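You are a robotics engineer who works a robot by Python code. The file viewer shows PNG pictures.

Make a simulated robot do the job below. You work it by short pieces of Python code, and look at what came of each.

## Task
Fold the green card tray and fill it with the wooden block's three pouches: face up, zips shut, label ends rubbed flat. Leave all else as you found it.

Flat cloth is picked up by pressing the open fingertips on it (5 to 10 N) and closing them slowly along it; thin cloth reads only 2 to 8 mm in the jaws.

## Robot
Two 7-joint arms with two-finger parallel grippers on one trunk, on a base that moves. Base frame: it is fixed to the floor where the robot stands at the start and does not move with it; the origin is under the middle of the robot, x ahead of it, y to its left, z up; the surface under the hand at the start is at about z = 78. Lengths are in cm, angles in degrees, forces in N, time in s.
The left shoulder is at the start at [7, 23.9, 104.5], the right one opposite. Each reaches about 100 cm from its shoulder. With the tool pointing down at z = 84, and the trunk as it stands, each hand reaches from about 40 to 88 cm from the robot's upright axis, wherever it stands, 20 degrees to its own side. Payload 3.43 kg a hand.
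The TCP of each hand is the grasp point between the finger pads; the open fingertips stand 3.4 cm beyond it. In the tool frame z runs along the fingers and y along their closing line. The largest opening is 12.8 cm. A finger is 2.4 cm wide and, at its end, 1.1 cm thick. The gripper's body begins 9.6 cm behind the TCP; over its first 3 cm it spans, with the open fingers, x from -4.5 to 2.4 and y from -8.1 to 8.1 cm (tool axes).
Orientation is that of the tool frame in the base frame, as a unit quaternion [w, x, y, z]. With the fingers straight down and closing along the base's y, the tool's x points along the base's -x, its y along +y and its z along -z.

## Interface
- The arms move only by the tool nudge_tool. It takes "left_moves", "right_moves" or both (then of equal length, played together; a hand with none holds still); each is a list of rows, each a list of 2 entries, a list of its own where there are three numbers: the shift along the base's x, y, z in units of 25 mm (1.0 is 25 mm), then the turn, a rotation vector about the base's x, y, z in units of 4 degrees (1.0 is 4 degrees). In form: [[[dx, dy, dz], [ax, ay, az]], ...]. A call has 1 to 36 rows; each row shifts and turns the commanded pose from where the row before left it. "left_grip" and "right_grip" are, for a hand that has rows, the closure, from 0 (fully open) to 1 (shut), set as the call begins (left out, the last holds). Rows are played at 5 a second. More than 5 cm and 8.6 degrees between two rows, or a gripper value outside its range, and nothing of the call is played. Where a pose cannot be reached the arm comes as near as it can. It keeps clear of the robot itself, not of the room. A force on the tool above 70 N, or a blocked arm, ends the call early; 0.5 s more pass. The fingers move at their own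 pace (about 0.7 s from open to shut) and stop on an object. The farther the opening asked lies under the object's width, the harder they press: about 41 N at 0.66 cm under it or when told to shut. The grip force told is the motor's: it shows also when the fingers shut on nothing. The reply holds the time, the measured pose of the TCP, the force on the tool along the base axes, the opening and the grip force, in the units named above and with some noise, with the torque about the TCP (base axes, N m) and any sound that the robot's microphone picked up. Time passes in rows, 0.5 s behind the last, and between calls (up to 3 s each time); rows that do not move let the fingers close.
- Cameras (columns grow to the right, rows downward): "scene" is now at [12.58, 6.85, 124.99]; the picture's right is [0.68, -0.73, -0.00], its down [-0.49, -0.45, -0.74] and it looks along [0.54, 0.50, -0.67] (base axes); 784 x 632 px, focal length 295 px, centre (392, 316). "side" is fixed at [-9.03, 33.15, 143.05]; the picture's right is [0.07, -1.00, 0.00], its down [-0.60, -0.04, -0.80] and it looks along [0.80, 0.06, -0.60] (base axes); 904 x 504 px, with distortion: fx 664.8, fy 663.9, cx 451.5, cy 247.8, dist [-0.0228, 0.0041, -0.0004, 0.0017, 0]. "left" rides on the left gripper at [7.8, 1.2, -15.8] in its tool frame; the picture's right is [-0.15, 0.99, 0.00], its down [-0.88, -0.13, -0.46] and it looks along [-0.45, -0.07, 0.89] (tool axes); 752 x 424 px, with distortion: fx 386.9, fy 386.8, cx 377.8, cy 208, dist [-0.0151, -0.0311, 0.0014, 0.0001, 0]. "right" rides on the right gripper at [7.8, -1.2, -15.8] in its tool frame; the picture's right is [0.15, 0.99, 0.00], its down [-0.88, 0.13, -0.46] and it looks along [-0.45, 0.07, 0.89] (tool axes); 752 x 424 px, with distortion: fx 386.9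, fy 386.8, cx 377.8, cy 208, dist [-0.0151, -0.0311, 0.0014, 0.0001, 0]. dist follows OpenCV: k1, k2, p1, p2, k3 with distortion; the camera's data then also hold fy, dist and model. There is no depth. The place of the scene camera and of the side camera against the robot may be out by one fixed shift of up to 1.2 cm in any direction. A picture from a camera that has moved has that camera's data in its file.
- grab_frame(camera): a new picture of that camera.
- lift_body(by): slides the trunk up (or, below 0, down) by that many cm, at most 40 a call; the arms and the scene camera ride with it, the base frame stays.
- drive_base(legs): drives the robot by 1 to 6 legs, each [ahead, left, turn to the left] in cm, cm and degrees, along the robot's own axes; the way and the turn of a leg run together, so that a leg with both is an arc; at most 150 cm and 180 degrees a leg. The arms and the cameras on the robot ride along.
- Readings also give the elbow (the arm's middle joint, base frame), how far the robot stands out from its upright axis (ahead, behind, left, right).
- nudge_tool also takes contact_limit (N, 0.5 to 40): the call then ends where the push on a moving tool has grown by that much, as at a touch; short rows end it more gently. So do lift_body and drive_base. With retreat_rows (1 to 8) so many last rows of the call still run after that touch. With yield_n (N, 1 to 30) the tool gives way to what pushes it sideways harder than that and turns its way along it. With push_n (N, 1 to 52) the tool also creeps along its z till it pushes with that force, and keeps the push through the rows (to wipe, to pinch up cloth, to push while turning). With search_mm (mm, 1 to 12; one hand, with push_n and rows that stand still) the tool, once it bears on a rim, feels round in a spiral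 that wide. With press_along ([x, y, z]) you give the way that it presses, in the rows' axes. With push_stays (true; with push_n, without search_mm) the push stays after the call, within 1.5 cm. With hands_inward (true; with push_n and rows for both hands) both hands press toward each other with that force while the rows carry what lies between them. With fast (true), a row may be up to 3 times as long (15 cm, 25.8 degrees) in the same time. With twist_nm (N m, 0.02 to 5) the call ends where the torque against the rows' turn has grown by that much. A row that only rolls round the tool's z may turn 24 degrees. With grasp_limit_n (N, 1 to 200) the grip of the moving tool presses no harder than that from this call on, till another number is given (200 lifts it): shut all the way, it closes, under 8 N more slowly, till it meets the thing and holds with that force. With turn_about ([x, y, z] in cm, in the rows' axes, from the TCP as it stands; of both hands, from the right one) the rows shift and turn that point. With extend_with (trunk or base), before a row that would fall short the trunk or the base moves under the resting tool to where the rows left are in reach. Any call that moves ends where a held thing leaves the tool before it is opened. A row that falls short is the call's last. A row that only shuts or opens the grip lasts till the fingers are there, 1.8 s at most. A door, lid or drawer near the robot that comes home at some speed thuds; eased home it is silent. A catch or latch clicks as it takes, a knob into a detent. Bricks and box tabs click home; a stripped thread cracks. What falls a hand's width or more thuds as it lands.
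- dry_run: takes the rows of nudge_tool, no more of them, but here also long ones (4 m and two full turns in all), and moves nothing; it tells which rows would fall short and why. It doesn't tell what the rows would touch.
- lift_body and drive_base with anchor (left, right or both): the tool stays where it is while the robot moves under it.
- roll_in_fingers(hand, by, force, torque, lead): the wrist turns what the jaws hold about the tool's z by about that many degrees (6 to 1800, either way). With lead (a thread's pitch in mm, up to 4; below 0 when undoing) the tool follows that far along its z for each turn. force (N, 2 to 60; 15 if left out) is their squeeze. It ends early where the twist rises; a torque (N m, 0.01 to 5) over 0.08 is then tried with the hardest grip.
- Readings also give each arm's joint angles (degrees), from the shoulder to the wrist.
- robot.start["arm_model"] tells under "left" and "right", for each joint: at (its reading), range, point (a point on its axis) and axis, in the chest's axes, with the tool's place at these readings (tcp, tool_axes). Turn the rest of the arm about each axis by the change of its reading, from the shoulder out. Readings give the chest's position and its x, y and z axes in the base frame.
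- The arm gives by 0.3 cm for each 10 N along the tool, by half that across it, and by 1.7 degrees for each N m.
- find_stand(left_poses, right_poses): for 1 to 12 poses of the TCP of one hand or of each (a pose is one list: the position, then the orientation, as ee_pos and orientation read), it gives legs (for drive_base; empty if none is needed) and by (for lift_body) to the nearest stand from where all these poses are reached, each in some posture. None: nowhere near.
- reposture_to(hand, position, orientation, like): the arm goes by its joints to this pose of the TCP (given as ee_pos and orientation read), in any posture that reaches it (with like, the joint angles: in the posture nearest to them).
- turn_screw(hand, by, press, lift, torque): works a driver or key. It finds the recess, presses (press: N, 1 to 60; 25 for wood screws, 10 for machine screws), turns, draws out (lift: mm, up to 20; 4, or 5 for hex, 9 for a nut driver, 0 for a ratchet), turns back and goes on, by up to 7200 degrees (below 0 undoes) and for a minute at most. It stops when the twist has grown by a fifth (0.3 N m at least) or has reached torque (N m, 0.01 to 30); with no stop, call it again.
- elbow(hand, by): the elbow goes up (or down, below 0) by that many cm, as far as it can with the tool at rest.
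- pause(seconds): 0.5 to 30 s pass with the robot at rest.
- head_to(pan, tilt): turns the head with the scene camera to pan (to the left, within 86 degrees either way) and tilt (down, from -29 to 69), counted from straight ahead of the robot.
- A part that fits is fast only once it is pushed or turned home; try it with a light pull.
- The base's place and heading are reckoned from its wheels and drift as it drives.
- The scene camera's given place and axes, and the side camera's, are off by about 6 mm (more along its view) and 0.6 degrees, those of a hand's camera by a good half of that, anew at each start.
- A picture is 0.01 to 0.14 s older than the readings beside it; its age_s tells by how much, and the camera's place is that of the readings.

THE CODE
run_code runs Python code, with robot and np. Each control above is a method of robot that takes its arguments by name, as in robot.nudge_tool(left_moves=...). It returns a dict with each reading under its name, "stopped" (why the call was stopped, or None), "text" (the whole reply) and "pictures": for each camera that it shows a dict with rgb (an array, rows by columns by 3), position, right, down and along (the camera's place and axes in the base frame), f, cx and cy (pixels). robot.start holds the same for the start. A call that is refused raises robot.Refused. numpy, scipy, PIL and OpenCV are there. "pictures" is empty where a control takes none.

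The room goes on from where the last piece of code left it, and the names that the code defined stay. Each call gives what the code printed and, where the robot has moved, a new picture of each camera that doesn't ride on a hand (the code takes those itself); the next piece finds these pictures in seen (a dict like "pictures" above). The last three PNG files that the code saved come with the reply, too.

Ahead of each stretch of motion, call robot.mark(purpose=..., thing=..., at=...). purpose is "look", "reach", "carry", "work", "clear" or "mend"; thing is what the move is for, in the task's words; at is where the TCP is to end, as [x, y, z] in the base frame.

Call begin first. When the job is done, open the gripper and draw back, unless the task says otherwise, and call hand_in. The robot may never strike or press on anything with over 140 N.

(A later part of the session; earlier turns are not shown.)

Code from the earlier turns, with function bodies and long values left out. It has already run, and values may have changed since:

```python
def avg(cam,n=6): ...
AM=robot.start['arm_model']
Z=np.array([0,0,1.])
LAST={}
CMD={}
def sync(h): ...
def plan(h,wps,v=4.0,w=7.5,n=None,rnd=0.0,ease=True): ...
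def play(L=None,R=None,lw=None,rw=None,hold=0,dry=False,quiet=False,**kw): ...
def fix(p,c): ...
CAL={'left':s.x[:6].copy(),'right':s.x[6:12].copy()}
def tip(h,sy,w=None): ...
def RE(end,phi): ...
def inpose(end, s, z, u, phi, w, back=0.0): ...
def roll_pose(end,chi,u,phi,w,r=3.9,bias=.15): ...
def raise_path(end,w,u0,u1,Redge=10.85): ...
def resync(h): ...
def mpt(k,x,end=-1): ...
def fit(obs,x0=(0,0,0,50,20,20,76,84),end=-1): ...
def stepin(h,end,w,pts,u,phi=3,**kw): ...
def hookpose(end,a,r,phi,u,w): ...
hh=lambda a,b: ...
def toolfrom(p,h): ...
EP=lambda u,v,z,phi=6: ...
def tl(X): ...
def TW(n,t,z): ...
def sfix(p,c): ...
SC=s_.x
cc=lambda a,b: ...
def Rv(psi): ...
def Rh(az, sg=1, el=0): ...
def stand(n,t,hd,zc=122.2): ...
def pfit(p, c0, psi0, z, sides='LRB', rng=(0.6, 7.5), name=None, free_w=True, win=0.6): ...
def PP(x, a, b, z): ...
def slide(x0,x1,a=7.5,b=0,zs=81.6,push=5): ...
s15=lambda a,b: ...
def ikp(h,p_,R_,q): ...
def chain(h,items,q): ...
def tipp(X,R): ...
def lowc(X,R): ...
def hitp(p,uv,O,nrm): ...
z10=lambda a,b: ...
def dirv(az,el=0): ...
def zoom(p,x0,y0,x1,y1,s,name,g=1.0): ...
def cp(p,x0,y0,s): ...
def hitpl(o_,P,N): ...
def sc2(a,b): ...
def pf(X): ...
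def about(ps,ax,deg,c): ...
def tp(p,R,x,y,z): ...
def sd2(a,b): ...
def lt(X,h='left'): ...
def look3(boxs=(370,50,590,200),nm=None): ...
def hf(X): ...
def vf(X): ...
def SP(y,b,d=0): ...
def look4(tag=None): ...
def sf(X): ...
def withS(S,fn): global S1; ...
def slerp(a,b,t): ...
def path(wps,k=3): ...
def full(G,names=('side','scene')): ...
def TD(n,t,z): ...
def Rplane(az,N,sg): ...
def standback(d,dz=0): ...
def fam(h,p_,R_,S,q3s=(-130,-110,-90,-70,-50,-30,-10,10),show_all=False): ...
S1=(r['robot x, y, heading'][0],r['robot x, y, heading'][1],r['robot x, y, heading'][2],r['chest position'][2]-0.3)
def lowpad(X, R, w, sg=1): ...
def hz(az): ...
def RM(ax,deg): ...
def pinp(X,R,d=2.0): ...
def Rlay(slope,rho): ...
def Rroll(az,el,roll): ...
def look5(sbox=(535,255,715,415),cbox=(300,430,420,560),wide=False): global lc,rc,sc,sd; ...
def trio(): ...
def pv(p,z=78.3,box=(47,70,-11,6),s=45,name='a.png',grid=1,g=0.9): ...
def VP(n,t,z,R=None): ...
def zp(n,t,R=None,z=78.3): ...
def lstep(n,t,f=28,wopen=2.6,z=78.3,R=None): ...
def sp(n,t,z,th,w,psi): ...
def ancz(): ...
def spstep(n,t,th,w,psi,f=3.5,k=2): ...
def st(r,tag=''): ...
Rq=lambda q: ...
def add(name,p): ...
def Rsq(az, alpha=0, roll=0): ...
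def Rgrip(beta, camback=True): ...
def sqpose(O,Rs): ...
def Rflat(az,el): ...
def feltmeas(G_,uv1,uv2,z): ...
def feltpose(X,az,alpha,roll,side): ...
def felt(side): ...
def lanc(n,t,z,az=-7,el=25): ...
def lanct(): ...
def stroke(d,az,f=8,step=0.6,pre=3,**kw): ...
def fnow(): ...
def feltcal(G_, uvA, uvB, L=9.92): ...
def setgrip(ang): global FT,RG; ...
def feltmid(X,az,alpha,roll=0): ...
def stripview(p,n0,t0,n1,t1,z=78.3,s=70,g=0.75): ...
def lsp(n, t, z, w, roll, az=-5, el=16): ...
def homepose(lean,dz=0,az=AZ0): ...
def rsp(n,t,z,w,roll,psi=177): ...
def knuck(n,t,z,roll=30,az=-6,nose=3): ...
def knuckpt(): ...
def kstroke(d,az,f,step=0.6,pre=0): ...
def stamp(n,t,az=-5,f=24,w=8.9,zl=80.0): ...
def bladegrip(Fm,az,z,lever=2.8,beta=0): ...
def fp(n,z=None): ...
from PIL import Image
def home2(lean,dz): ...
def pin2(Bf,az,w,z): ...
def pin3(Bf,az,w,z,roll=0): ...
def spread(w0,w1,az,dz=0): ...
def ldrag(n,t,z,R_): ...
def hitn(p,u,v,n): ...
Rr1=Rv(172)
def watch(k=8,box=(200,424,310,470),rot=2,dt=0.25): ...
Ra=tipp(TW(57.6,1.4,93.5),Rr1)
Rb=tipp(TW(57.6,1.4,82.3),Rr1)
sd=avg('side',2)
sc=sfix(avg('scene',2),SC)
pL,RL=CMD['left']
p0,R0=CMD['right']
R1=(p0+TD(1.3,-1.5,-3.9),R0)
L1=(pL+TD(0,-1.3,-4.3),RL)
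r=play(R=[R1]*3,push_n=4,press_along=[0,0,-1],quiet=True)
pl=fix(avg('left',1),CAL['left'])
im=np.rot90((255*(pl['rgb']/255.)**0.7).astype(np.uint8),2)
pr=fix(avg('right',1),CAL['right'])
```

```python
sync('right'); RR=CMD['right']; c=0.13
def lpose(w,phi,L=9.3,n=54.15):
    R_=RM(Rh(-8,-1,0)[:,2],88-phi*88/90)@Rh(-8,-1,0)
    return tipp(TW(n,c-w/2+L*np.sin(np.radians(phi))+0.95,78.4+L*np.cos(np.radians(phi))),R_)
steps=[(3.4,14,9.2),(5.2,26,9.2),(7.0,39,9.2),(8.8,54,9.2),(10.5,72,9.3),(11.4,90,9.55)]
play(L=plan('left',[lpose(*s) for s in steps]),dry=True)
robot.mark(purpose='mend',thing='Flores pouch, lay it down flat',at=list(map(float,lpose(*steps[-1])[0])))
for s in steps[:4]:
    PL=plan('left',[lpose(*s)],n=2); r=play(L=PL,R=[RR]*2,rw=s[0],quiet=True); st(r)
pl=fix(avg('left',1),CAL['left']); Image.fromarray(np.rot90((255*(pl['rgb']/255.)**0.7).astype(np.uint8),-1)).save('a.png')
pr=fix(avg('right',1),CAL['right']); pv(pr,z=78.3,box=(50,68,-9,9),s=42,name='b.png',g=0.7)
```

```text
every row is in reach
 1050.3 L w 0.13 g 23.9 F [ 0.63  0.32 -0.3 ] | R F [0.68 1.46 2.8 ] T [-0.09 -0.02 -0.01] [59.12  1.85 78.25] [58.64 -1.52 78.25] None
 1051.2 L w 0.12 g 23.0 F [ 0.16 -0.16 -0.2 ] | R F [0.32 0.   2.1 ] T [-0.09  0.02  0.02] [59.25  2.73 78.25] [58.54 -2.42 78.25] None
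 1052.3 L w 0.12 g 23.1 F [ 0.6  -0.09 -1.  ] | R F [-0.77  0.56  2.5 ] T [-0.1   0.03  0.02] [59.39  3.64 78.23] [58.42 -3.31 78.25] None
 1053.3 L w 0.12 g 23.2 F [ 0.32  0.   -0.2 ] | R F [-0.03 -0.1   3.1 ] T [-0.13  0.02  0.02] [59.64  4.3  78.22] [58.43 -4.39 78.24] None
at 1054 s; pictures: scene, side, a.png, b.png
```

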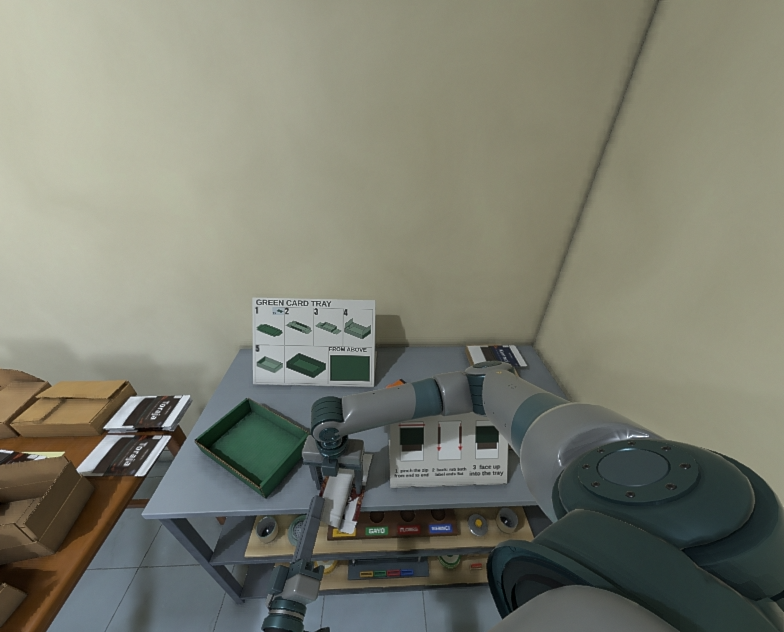

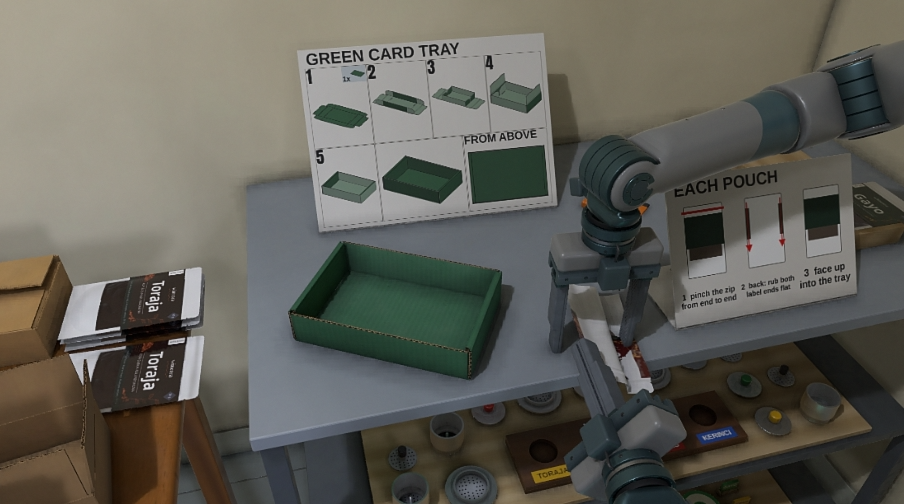

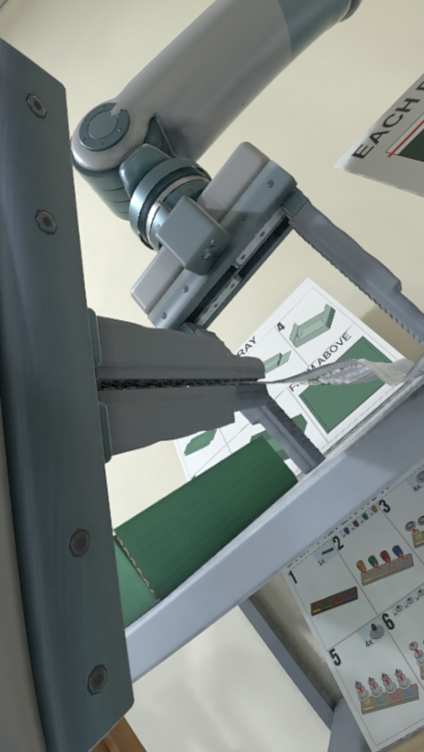

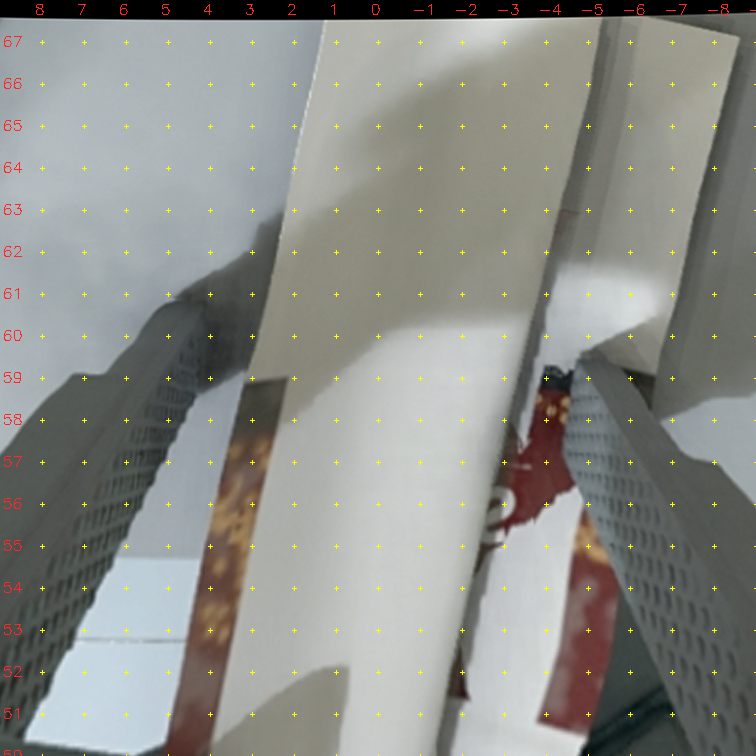

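```python
for s in [(10.5,72,9.4),(11.6,90,9.8)]:
    PL=plan('left',[lpose(*s)],n=2); r=play(L=PL,R=[RR]*2,rw=s[0],quiet=True); st(r)
print(tl(tip('left',0)))
pl=fix(avg('left',1),CAL['left']); Image.fromarray(np.rot90((255*(pl['rgb'][0:270,290:470]/255.)**0.7).astype(np.uint8),-1)).resize((1080,720),Image.LANCZOS).save('a.png')
pr=fix(avg('right',1),CAL['right']); pv(pr,z=78.3,box=(50,68,-10,9),s=42,name='b.png',g=0.7)
```

```text
Traceback (most recent call last):
  File "code352", line 2, in <module>
    PL=plan('left',[lpose(*s)],n=2); r=play(L=PL,R=[RR]*2,rw=s[0],quiet=True); st(r)
                                       ~~~~^^^^^^^^^^^^^^^^^^^^^^^^^^^^^^^^^^
  File "code10", line 50, in play
    r=upd(robot.nudge_tool(**a,**kw))
          ~~~~~~~~~~~~~~~~^^^^^^^^^^
Refused: row 1 steps farther than a row can; nothing moved
at 1058 s; pictures: scene, side
```

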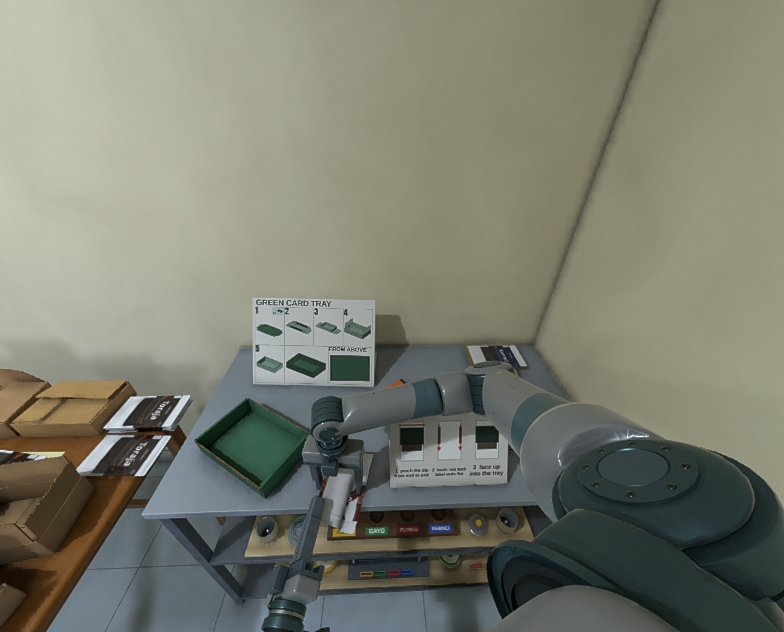

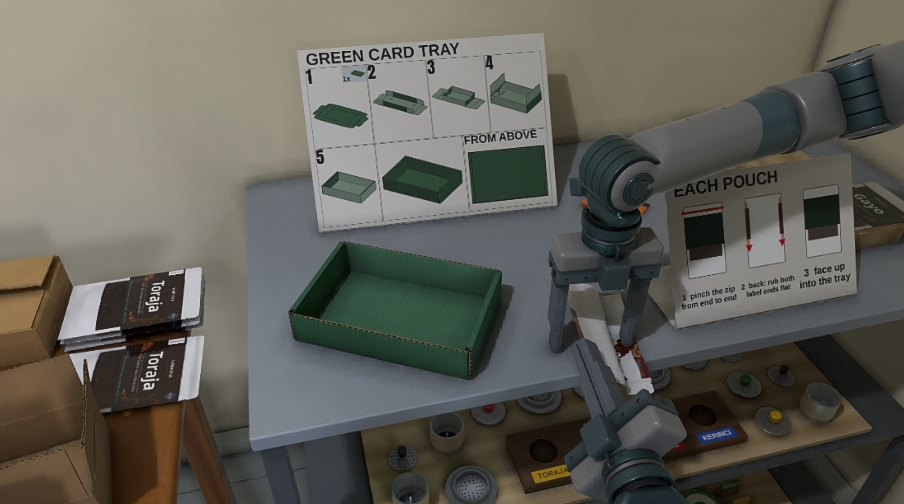

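```python
for s in [(10.5,72,9.4),(11.6,90,9.8)]:
    PL=plan('left',[lpose(*s)],n=3); r=play(L=PL,R=[RR]*3,rw=s[0],quiet=True); st(r)
print(tl(tip('left',0)))
pl=fix(avg('left',1),CAL['left']); Image.fromarray(np.rot90((255*(pl['rgb'][0:270,290:470]/255.)**0.7).astype(np.uint8),-1)).resize((1080,720),Image.LANCZOS).save('a.png')
pr=fix(avg('right',1),CAL['right']); pv(pr,z=78.3,box=(50,68,-10,9),s=42,name='b.png',g=0.7)
```

```text
1062.2 L w 0.12 g 23.3 F [ 0.29 -0.41 -0.3 ] | R F [0.03 0.41 2.9 ] T [-0.09  0.02 -0.01] [59.76  5.16 78.19] [58.31 -5.22 78.23] None
 1063.5 L w 0.12 g 23.2 F [1.29 0.43 0.2 ] | R F [-0.16  0.47  3.  ] T [-0.13 -0.   -0.04] [59.83  5.73 78.23] [58.23 -5.77 78.23] None
[54.04  4.98 78.32]
at 1065 s; pictures: scene, side, a.png, b.png
```

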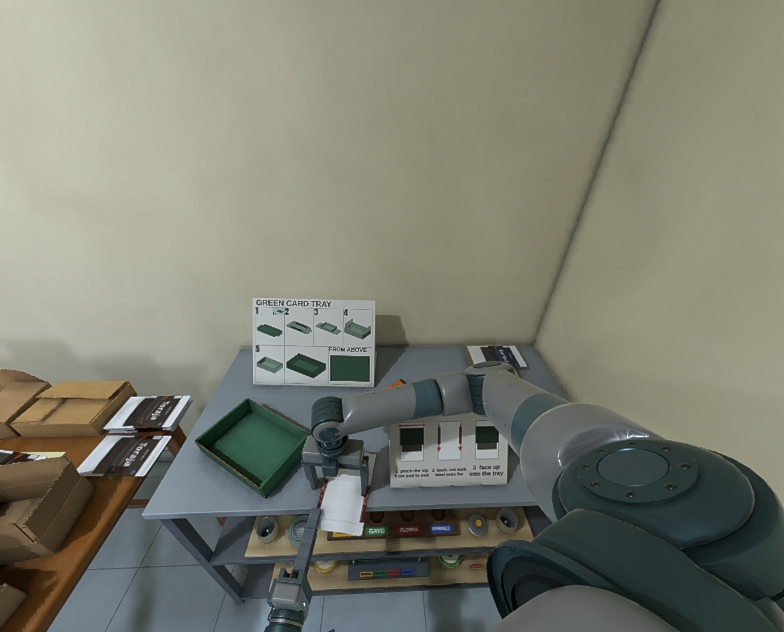

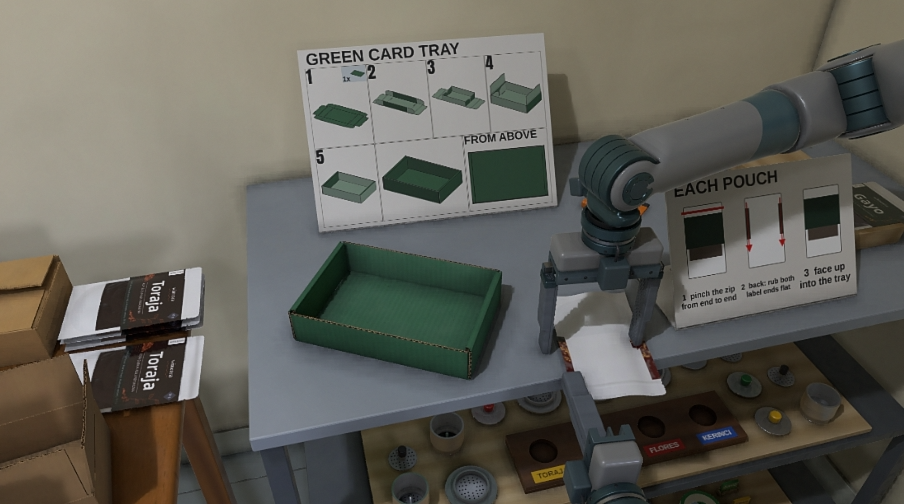

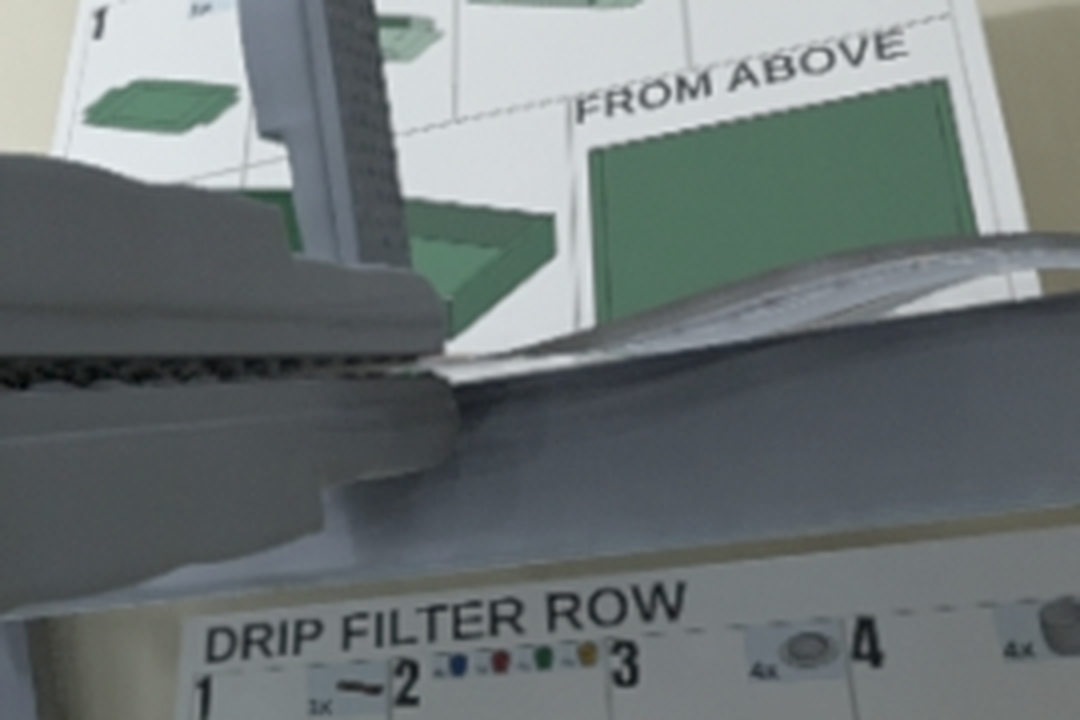

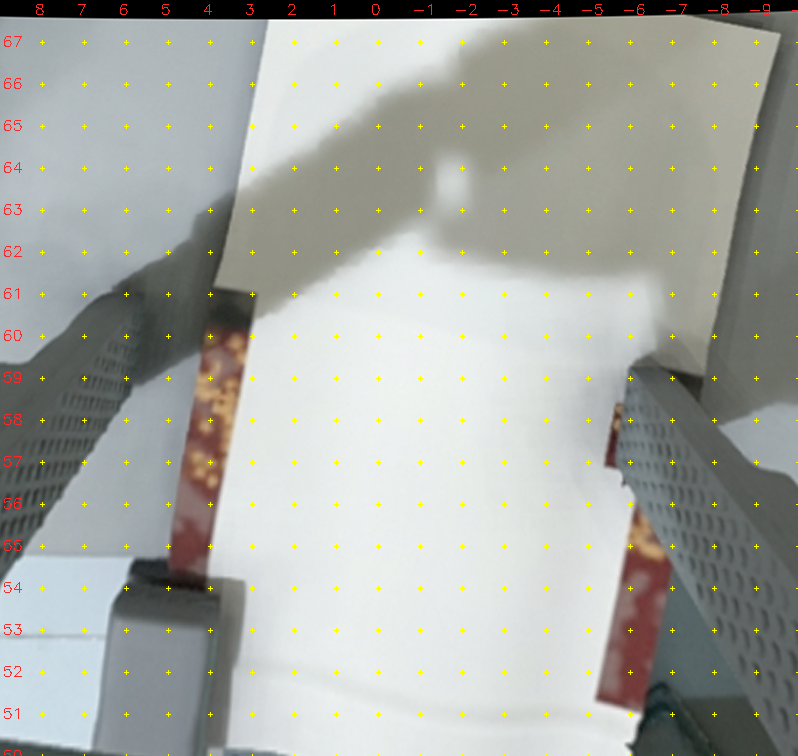

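```python
sync('left'); sync('right')
# pouch frame from the two label ends (right camera): far ends of the outer edges
Bq=TW(61.2,3.85,78.3); Aq=TW(59.05,-7.8,78.3); yaw=-10.3
Zc=(Bq+Aq)/2-hz(yaw)*10.8; print('zip mid',tl(Zc))
dL=TD(0.35,0.3,0)
RLc=Rh(yaw-8,-1); Lc=tipp(Zc+dL+hz(yaw)*2.15+Z*0.1,RLc)
robot.mark(purpose='reach',thing='Flores pouch, hold its zip band',at=list(map(float,Lc[0])))
pL,RL=CMD['left']
r=play(L=[CMD['left']]+plan('left',[(pL+TD(-1.6,-0.6,0.15),RL),Lc],v=2.0,rnd=0.8),lw=3.0,quiet=True); st(r); print(tl(tip('left',0)),r['left_joint angles'])
r=play(L=[Lc]*2,lw=0,grasp_limit_n=9,quiet=True); st(r)
Zt=TW(51.85,-1.75,78.3)
def mv(ps): q=about(ps,Z,-yaw,Zc); return (q[0]+Zt-Zc,q[1])
Lt=mv(Lc); Rt=mv(CMD['right']); print(tl(Lt[0]+Lt[1][:,2]*3.4))
robot.mark(purpose='carry',thing='Flores pouch, square it at the table edge',at=list(map(float,Lt[0])))
r=play(L=plan('left',[Lt],n=5),R=plan('right',[Rt],n=5),quiet=True); st(r); print(tl(tip('left',0)))
pr=fix(avg('right',1),CAL['right']); pv(pr,z=78.3,box=(50,71,-15,10),s=40,name='b.png',g=0.7)
```

```text
zip mid [49.5  -0.04 78.3 ]
 1066.7 L w 3.02 g 0.2 F [-0.48  0.15  0.2 ] | R F [0.15 0.48 3.6 ] T [-0.22  0.02  0.01] [59.82  5.71 78.22] [58.22 -5.79 78.22] None
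[51.95 -0.14 78.41] [0.9, 12.5, -56.3, 82.1, 12.3, 17.8, 86.0]
 1069.2 L w 0.15 g 10.7 F [ 1.18 -0.9  -0.8 ] | R F [-0.77  0.56  4.2 ] T [-0.21  0.    0.  ] [59.82  5.71 78.23] [58.22 -5.79 78.23] None
[54.29 -1.39 78.4 ]
 1070.8 L w 0.15 g 11.0 F [-5.09  2.47  2.1 ] | R F [-1.39 -0.39  5.5 ] T [-0.27 -0.04 -0.01] [61.02  5.76 78.19] [61.47 -5.84 78.23] None
[54.15 -1.27 78.31]
at 1071 s; pictures: scene, side, b.png
```

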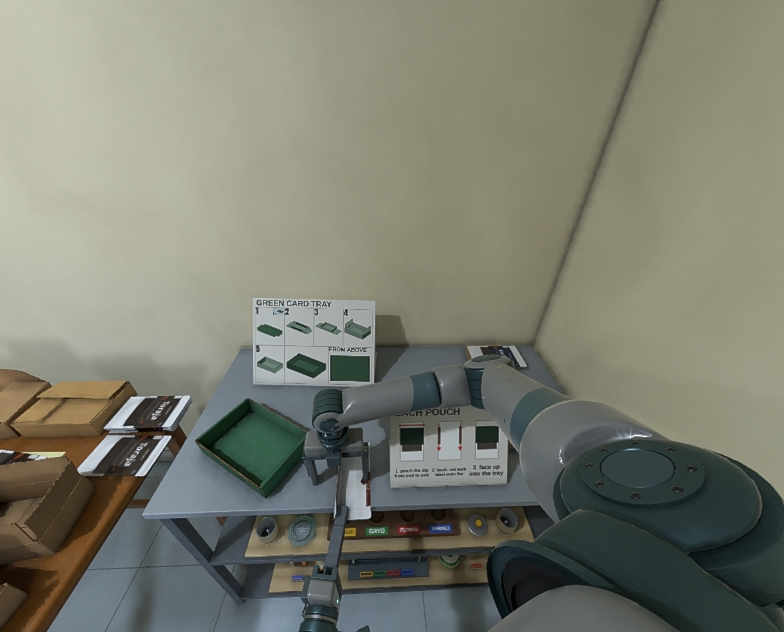

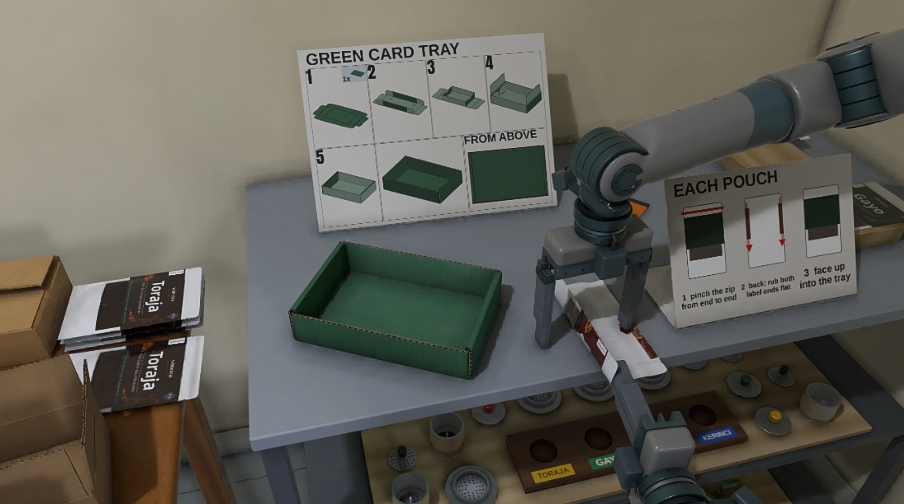

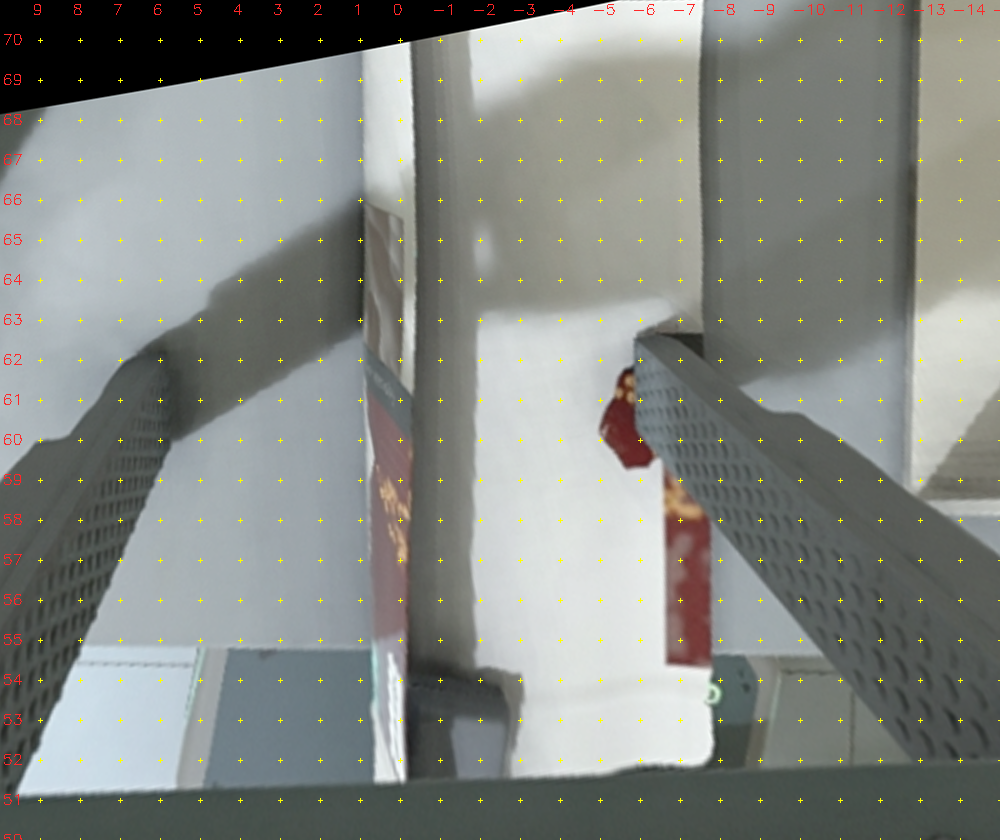

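```python
sync('left'); pL,RL=CMD['left']
La=(pL+TD(-0.45,0,0.12),RL); Lb=(La[0]+TD(0,4.6,0),RL)
robot.mark(purpose='mend',thing='Flores pouch, lay its side flat',at=list(map(float,Lb[0])))
r=play(L=[La]*2+plan('left',[La,Lb],n=8)[1:],lw=0.75,quiet=True); st(r); print(tl(tip('left',0)))
pr=fix(avg('right',1),CAL['right']); pv(pr,z=78.3,box=(50,71,-15,10),s=40,name='b.png',g=0.7)
```

```text
1073.7 L w 0.76 g 0.0 F [-0.64  0.63  0.7 ] | R F [ 0.13 -0.25  6.1 ] T [-0.3   0.02 -0.04] [60.93  5.85 78.04] [61.36 -5.76 78.1 ] None
[53.95  3.26 78.54]
at 1074 s; pictures: scene, side, b.png
```

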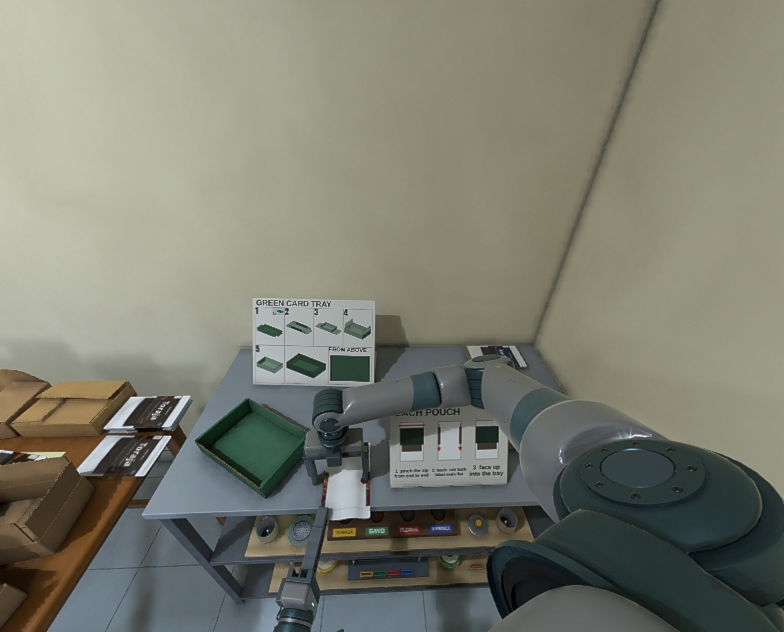

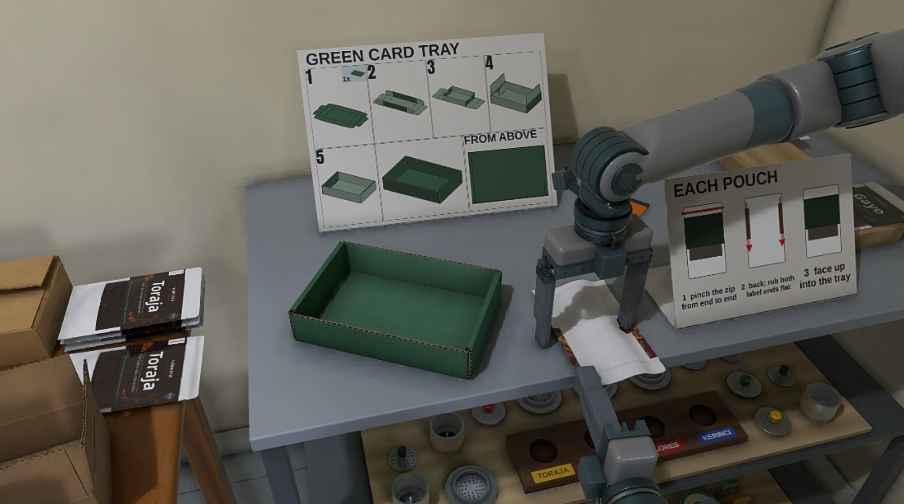

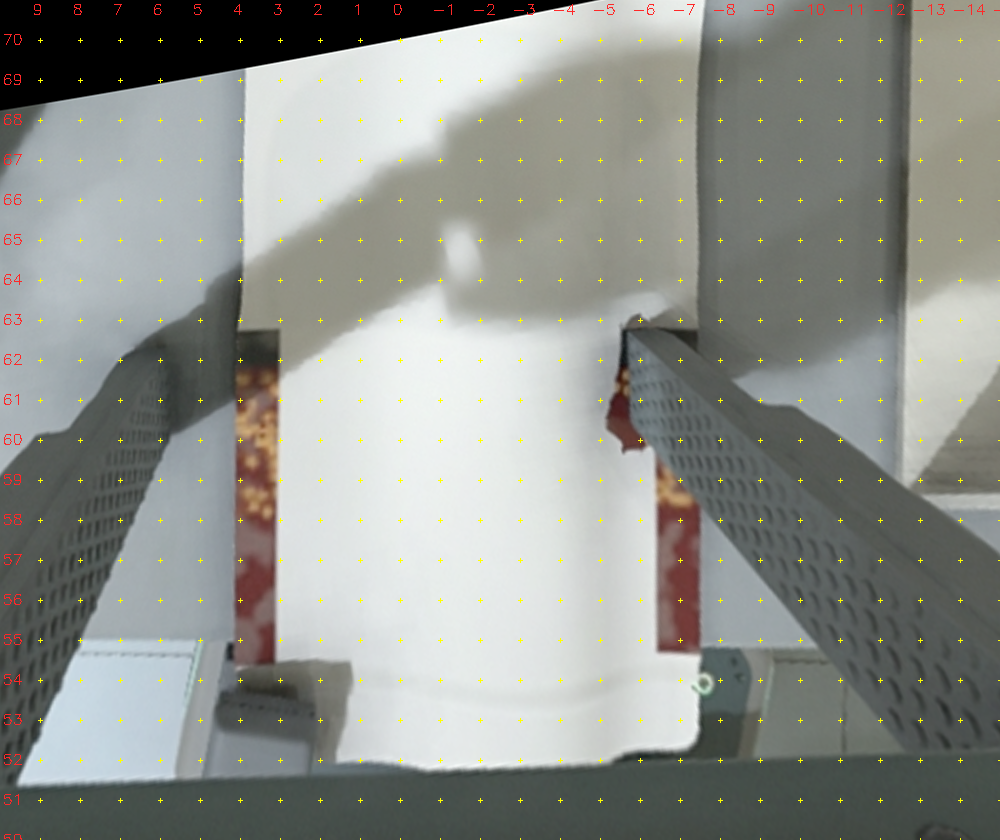

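```python
FH=np.array([92.06,-21.72]); AZH=-51.2
def Gbar(sg):  # tool in the squeegee frame, closing along bar->felt
    z=np.array([0,0,-1.]); y=np.array([sg*1.,0,0]); return np.array([np.cross(y,z),y,z]).T
BAR=np.array([-5.9,0,0.55])   # fingertip midpoint in the squeegee frame (origin: middle of the felt's lower front edge)
def sqpose(X,az,alpha,roll,sg):
    Rs=Rsq(az,alpha,roll); return tipp(np.array(X)+Rs@BAR,Rs@Gbar(sg))
print(np.array(AM['right']['range']).T, S1)
for sg in (1,-1):
    for nm,ps in (('home',sqpose(TW(*FH,78.02),AZH,0,0,sg)),('B',sqpose(TW(54.4,2.9,78.2),180,12,0,sg)),('A end',sqpose(TW(64,-6.3,78.2),180,12,0,sg))):
        print(sg,nm,'x axis',tl(ps[1][:,0])); fam('right',*ps,S1,q3s=(-90,-70,-50,-30))
```

```text
[[ -66.  -23. -147.    2. -164. -115. -172.]
 [ 170.  147.  147.  144.  164.  115.  172.]] (9.93, -9.59, 52.6, 133.83999999999997)
1 home x axis [0.78 0.63 0.  ]
    [  64.   49.  -90.   60.   84.  -65. -171.] mg 1 elbow [ 66. -37. 120.]
    [ 64.  49. -90.  60. -96.  65.   9.] mg 50 elbow [ 66. -37. 120.]
    [  54.   48.  -70.   60. -107.   72.    7.] mg 43 elbow [ 64. -38. 117.]
    [  46.   44.  -50.   60. -119.   80.    4.] mg 35 elbow [ 62. -37. 113.]
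    [  39.   38.  -30.   60. -133.   88.   -2.] mg 27 elbow [ 60. -35. 109.]
1 B x axis [-0. -1. -0.]
    [ 56.  35. -90. 109.  46. -85.  22.] mg 30 elbow [ 64. -29. 113.]
    [  56.   35.  -90.  109. -134.   85. -158.] mg 14 elbow [ 64. -29. 113.]
    [ 42.  33. -70. 109.  38. -95.  11.] mg 20 elbow [ 59. -31. 107.]
    [  42.   33.  -70.  109. -142.   95. -169.] mg 3 elbow [ 59. -31. 107.]
    [  28.   26.  -50.  109.   27. -105.   -3.] mg 10 elbow [ 52. -30. 100.]
    [  17.   14.  -30.  109.   10. -111.  -24.] mg 4 elbow [ 43. -27.  95.]
1 A end x axis [-0. -1. -0.]
    [ 58.  49. -90. 106.  50. -75.   9.] mg 38 elbow [ 64. -38. 118.]
    [  58.   49.  -90.  106. -130.   75. -171.] mg 1 elbow [ 64. -38. 118.]
    [ 44.  47. -70. 106.  45. -83.   1.] mg 32 elbow [ 61. -39. 112.]
    [ 31.  42. -50. 106.  38. -92.  -9.] mg 23 elbow [ 57. -39. 106.]
    [  31.   42.  -50.  106. -142.   92.  171.] mg 1 elbow [ 57. -39. 106.]
    [  20.   32.  -30.  106.   27. -101.  -23.] mg 14 elbow [ 51. -37. 100.]
    [  20.   32.  -30.  106. -153.  101.  157.] mg 11 elbow [ 51. -37. 100.]
-1 home x axis [-0.78 -0.63  0.  ]
    [ 64.  49. -90.  60.  84. -65.   9.] mg 50 elbow [ 66. -37. 120.]
    [  64.   49.  -90.   60.  -96.   65. -171.] mg 1 elbow [ 66. -37. 120.]
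    [ 54.  48. -70.  60.  73. -72.   7.] mg 43 elbow [ 64. -38. 117.]
    [ 46.  44. -50.  60.  61. -80.   4.] mg 35 elbow [ 62. -37. 113.]
    [ 39.  38. -30.  60.  47. -88.  -2.] mg 27 elbow [ 60. -35. 109.]
-1 B x axis [0. 1. 0.]
    [  56.   35.  -90.  109.   46.  -85. -158.] mg 14 elbow [ 64. -29. 113.]
    [  56.   35.  -90.  109. -134.   85.   22.] mg 30 elbow [ 64. -29. 113.]
    [  42.   33.  -70.  109.   38.  -95. -169.] mg 3 elbow [ 59. -31. 107.]
    [  42.   33.  -70.  109. -142.   95.   11.] mg 20 elbow [ 59. -31. 107.]
    [  28.   26.  -50.  109. -153.  105.   -3.] mg 10 elbow [ 52. -30. 100.]
    [  17.   14.  -30.  109.   10. -111.  156.] mg 4 elbow [ 43. -27.  95.]
-1 A end x axis [0. 1. 0.]
    [  58.   49.  -90.  106.   50.  -75. -171.] mg 1 elbow [ 64. -38. 118.]
    [  58.   49.  -90.  106. -130.   75.    9.] mg 34 elbow [ 64. -38. 118.]
    [  44.   47.  -70.  106. -135.   83.    1.] mg 29 elbow [ 61. -39. 112.]
    [ 31.  42. -50. 106.  38. -92. 171.] mg 1 elbow [ 57. -39. 106.]
    [  31.   42.  -50.  106. -142.   92.   -9.] mg 22 elbow [ 57. -39. 106.]
    [  20.   32.  -30.  106.   27. -101.  157.] mg 14 elbow [ 51. -37. 100.]
    [  20.   32.  -30.  106. -153.  101.  -23.] mg 11 elbow [ 51. -37. 100.]
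at 1074 s; pictures: none, as the robot has not moved
```

```python
sync('right'); p0,R0=CMD['right']
BC=TW(*FH,0)-hz(AZH)*5.9
RB=Rsq(-59,0,0)@Gbar(1)
wr=[(p0+Z*5,R0),tipp(TW(78,-5,87),Rv(192)),tipp(BC+Z*84.5+TD(-1,0.7,0),RB),tipp(BC+Z*82,RB)]
chain('right',path([CMD['right']]+wr,1),np.array(LAST['right_joint angles']))
PR=plan('right',wr,rnd=2.0); play(R=PR,dry=True)
```

```text
0.1      [ 52.  41. -75. 107.  60. -88. -84.] e 0.00 mg 26 elbow [ 63. -33. 113.] wrist [ 61.   0. 110.]
1.1      [  59.   46.  -71.   86.   69.  -84. -119.] e 0.00 mg 30 elbow [ 65. -36. 118.] wrist [ 78.  -5. 114.]
2.1      [  69.   53.  -90.   70.   83.  -70. -158.] e 0.01 mg 13 elbow [ 66. -40. 124.] wrist [ 87. -16. 112.]
3.1      [  71.   51.  -98.   65.   88.  -64. -161.] e 0.02 mg 10 elbow [ 66. -38. 124.] wrist [ 88. -17. 109.]
every row is in reach
at 1078 s; pictures: scene, side
```

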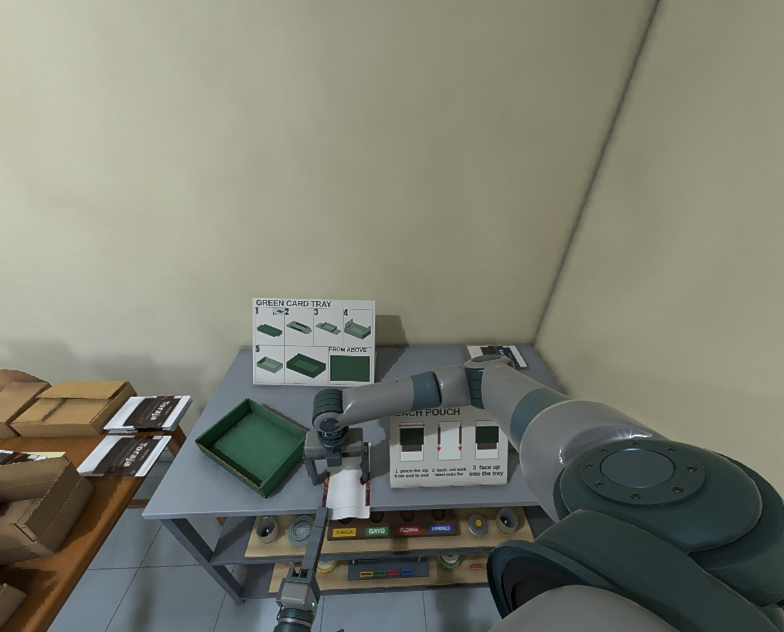

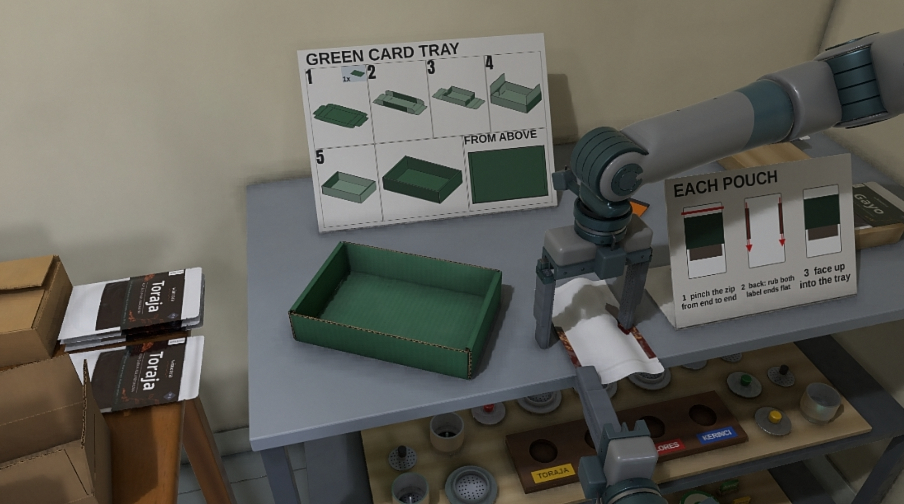

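```python
robot.mark(purpose='reach',thing='squeegee',at=list(map(float,wr[-1][0]-Z*3.4)))
r=play(R=PR[:2],quiet=True)
r=play(R=PR[2:],rw=5.0,quiet=True); st(r); print(r['right_joint angles'])
pr=fix(avg('right',1),CAL['right']); pv(pr,z=79.7,box=(82,98,-27,-10),s=48,name='b.png',g=0.7); Image.fromarray(pr['rgb']).save('a.png')
```

```text
1081.4 L w 0.76 g 0.0 F [ 0.26 -0.82  1.1 ] | R F [-0.7   0.75  0.8 ] T [0.02 0.02 0.  ] [ 87.45 -15.19  81.89] [ 90.06 -19.49  81.83] None
[56.8, 50.8, -71.0, 64.9, 75.1, -74.5, -164.0]
at 1082 s; pictures: scene, side, b.png, a.png
```

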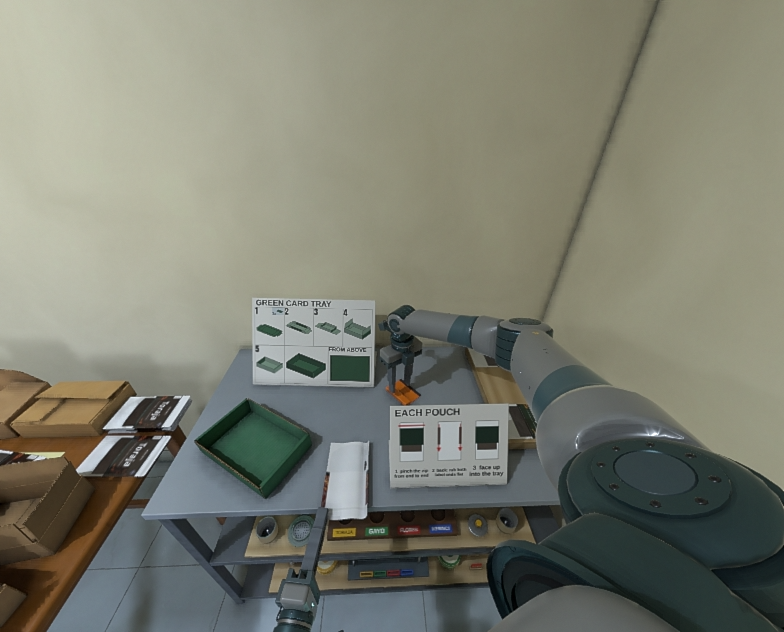

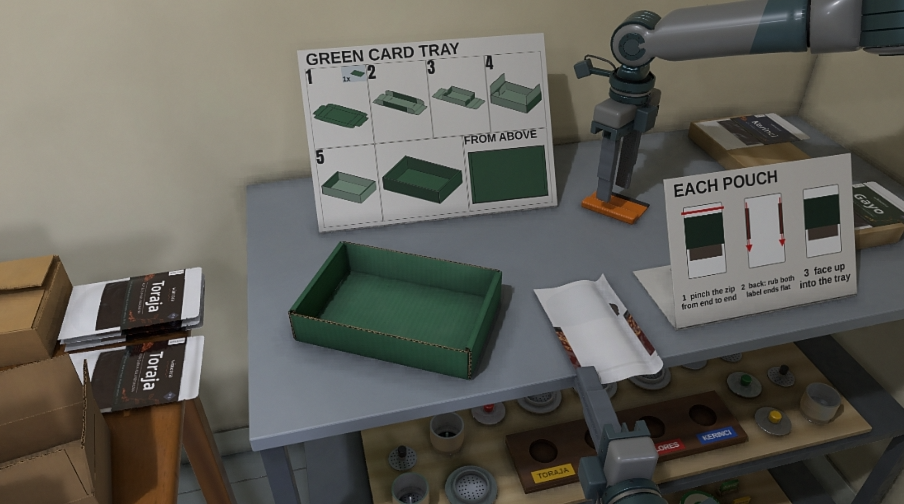

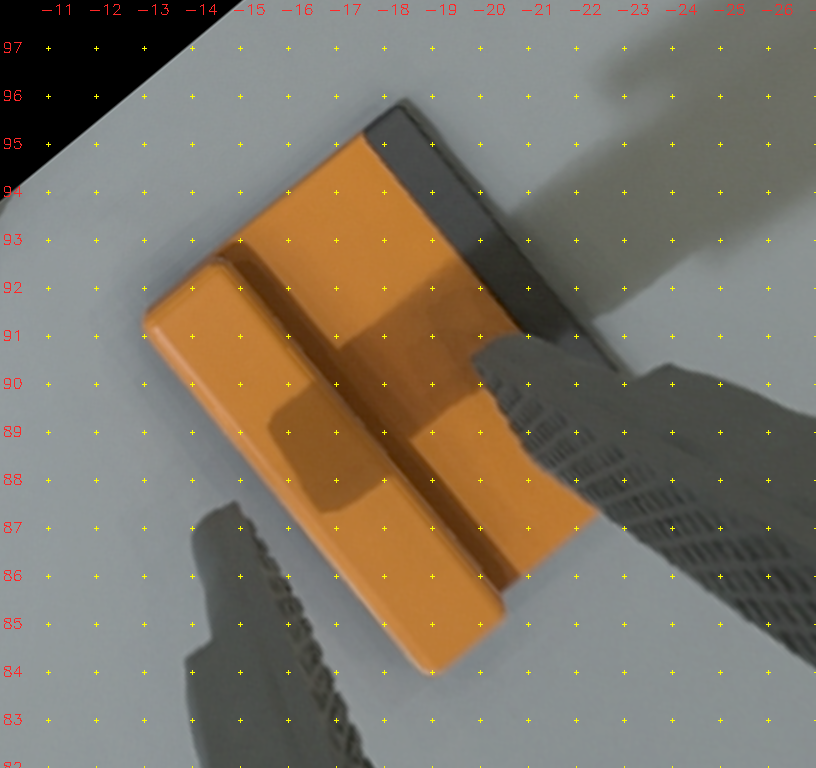

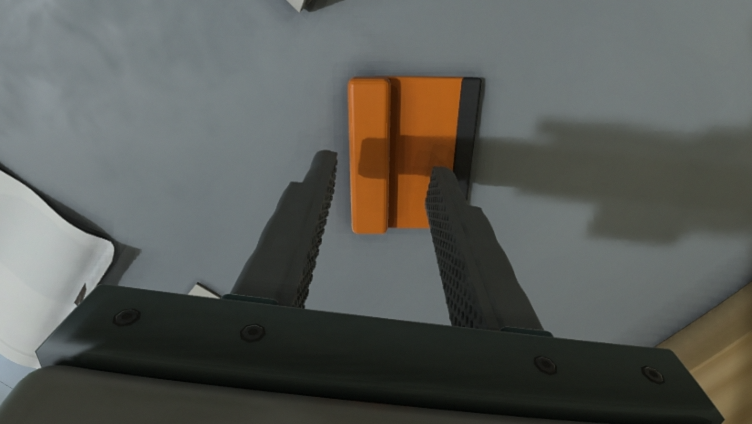

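```python
p0,R0=CMD['right']
g=(p0+TD(-0.55,0.5,-3.3),R0)
robot.mark(purpose='reach',thing='squeegee',at=list(map(float,g[0])))
r=play(R=plan('right',[(g[0]+Z*1.5,R0),g],n=4),quiet=True); st(r)
r=play(R=[g]*3,rw=0,grasp_limit_n=200,quiet=True); st(r); print(r['right_gripper_width'],r['right_grip_force'])
pr=fix(avg('right',1),CAL['right']); pv(pr,z=78.45,box=(82,98,-27,-10),s=48,name='b.png',g=0.7)
```

```text
1083.6 L w 0.76 g 0.1 F [ 0.48 -0.15  0.  ] | R F [0.98 0.42 0.4 ] T [-0.01  0.01 -0.01] [ 86.64 -14.49  78.67] [ 89.24 -18.8   78.63] None
 1084.7 L w 0.76 g 0.1 F [ 0.03  0.41 -0.9 ] | R F [-0.06 -0.19  0.4 ] T [ 0.04 -0.13  0.02] [ 87.32 -15.66  78.68] [ 88.51 -17.62  78.66] None
2.3 40.7
at 1085 s; pictures: scene, side, b.png
```

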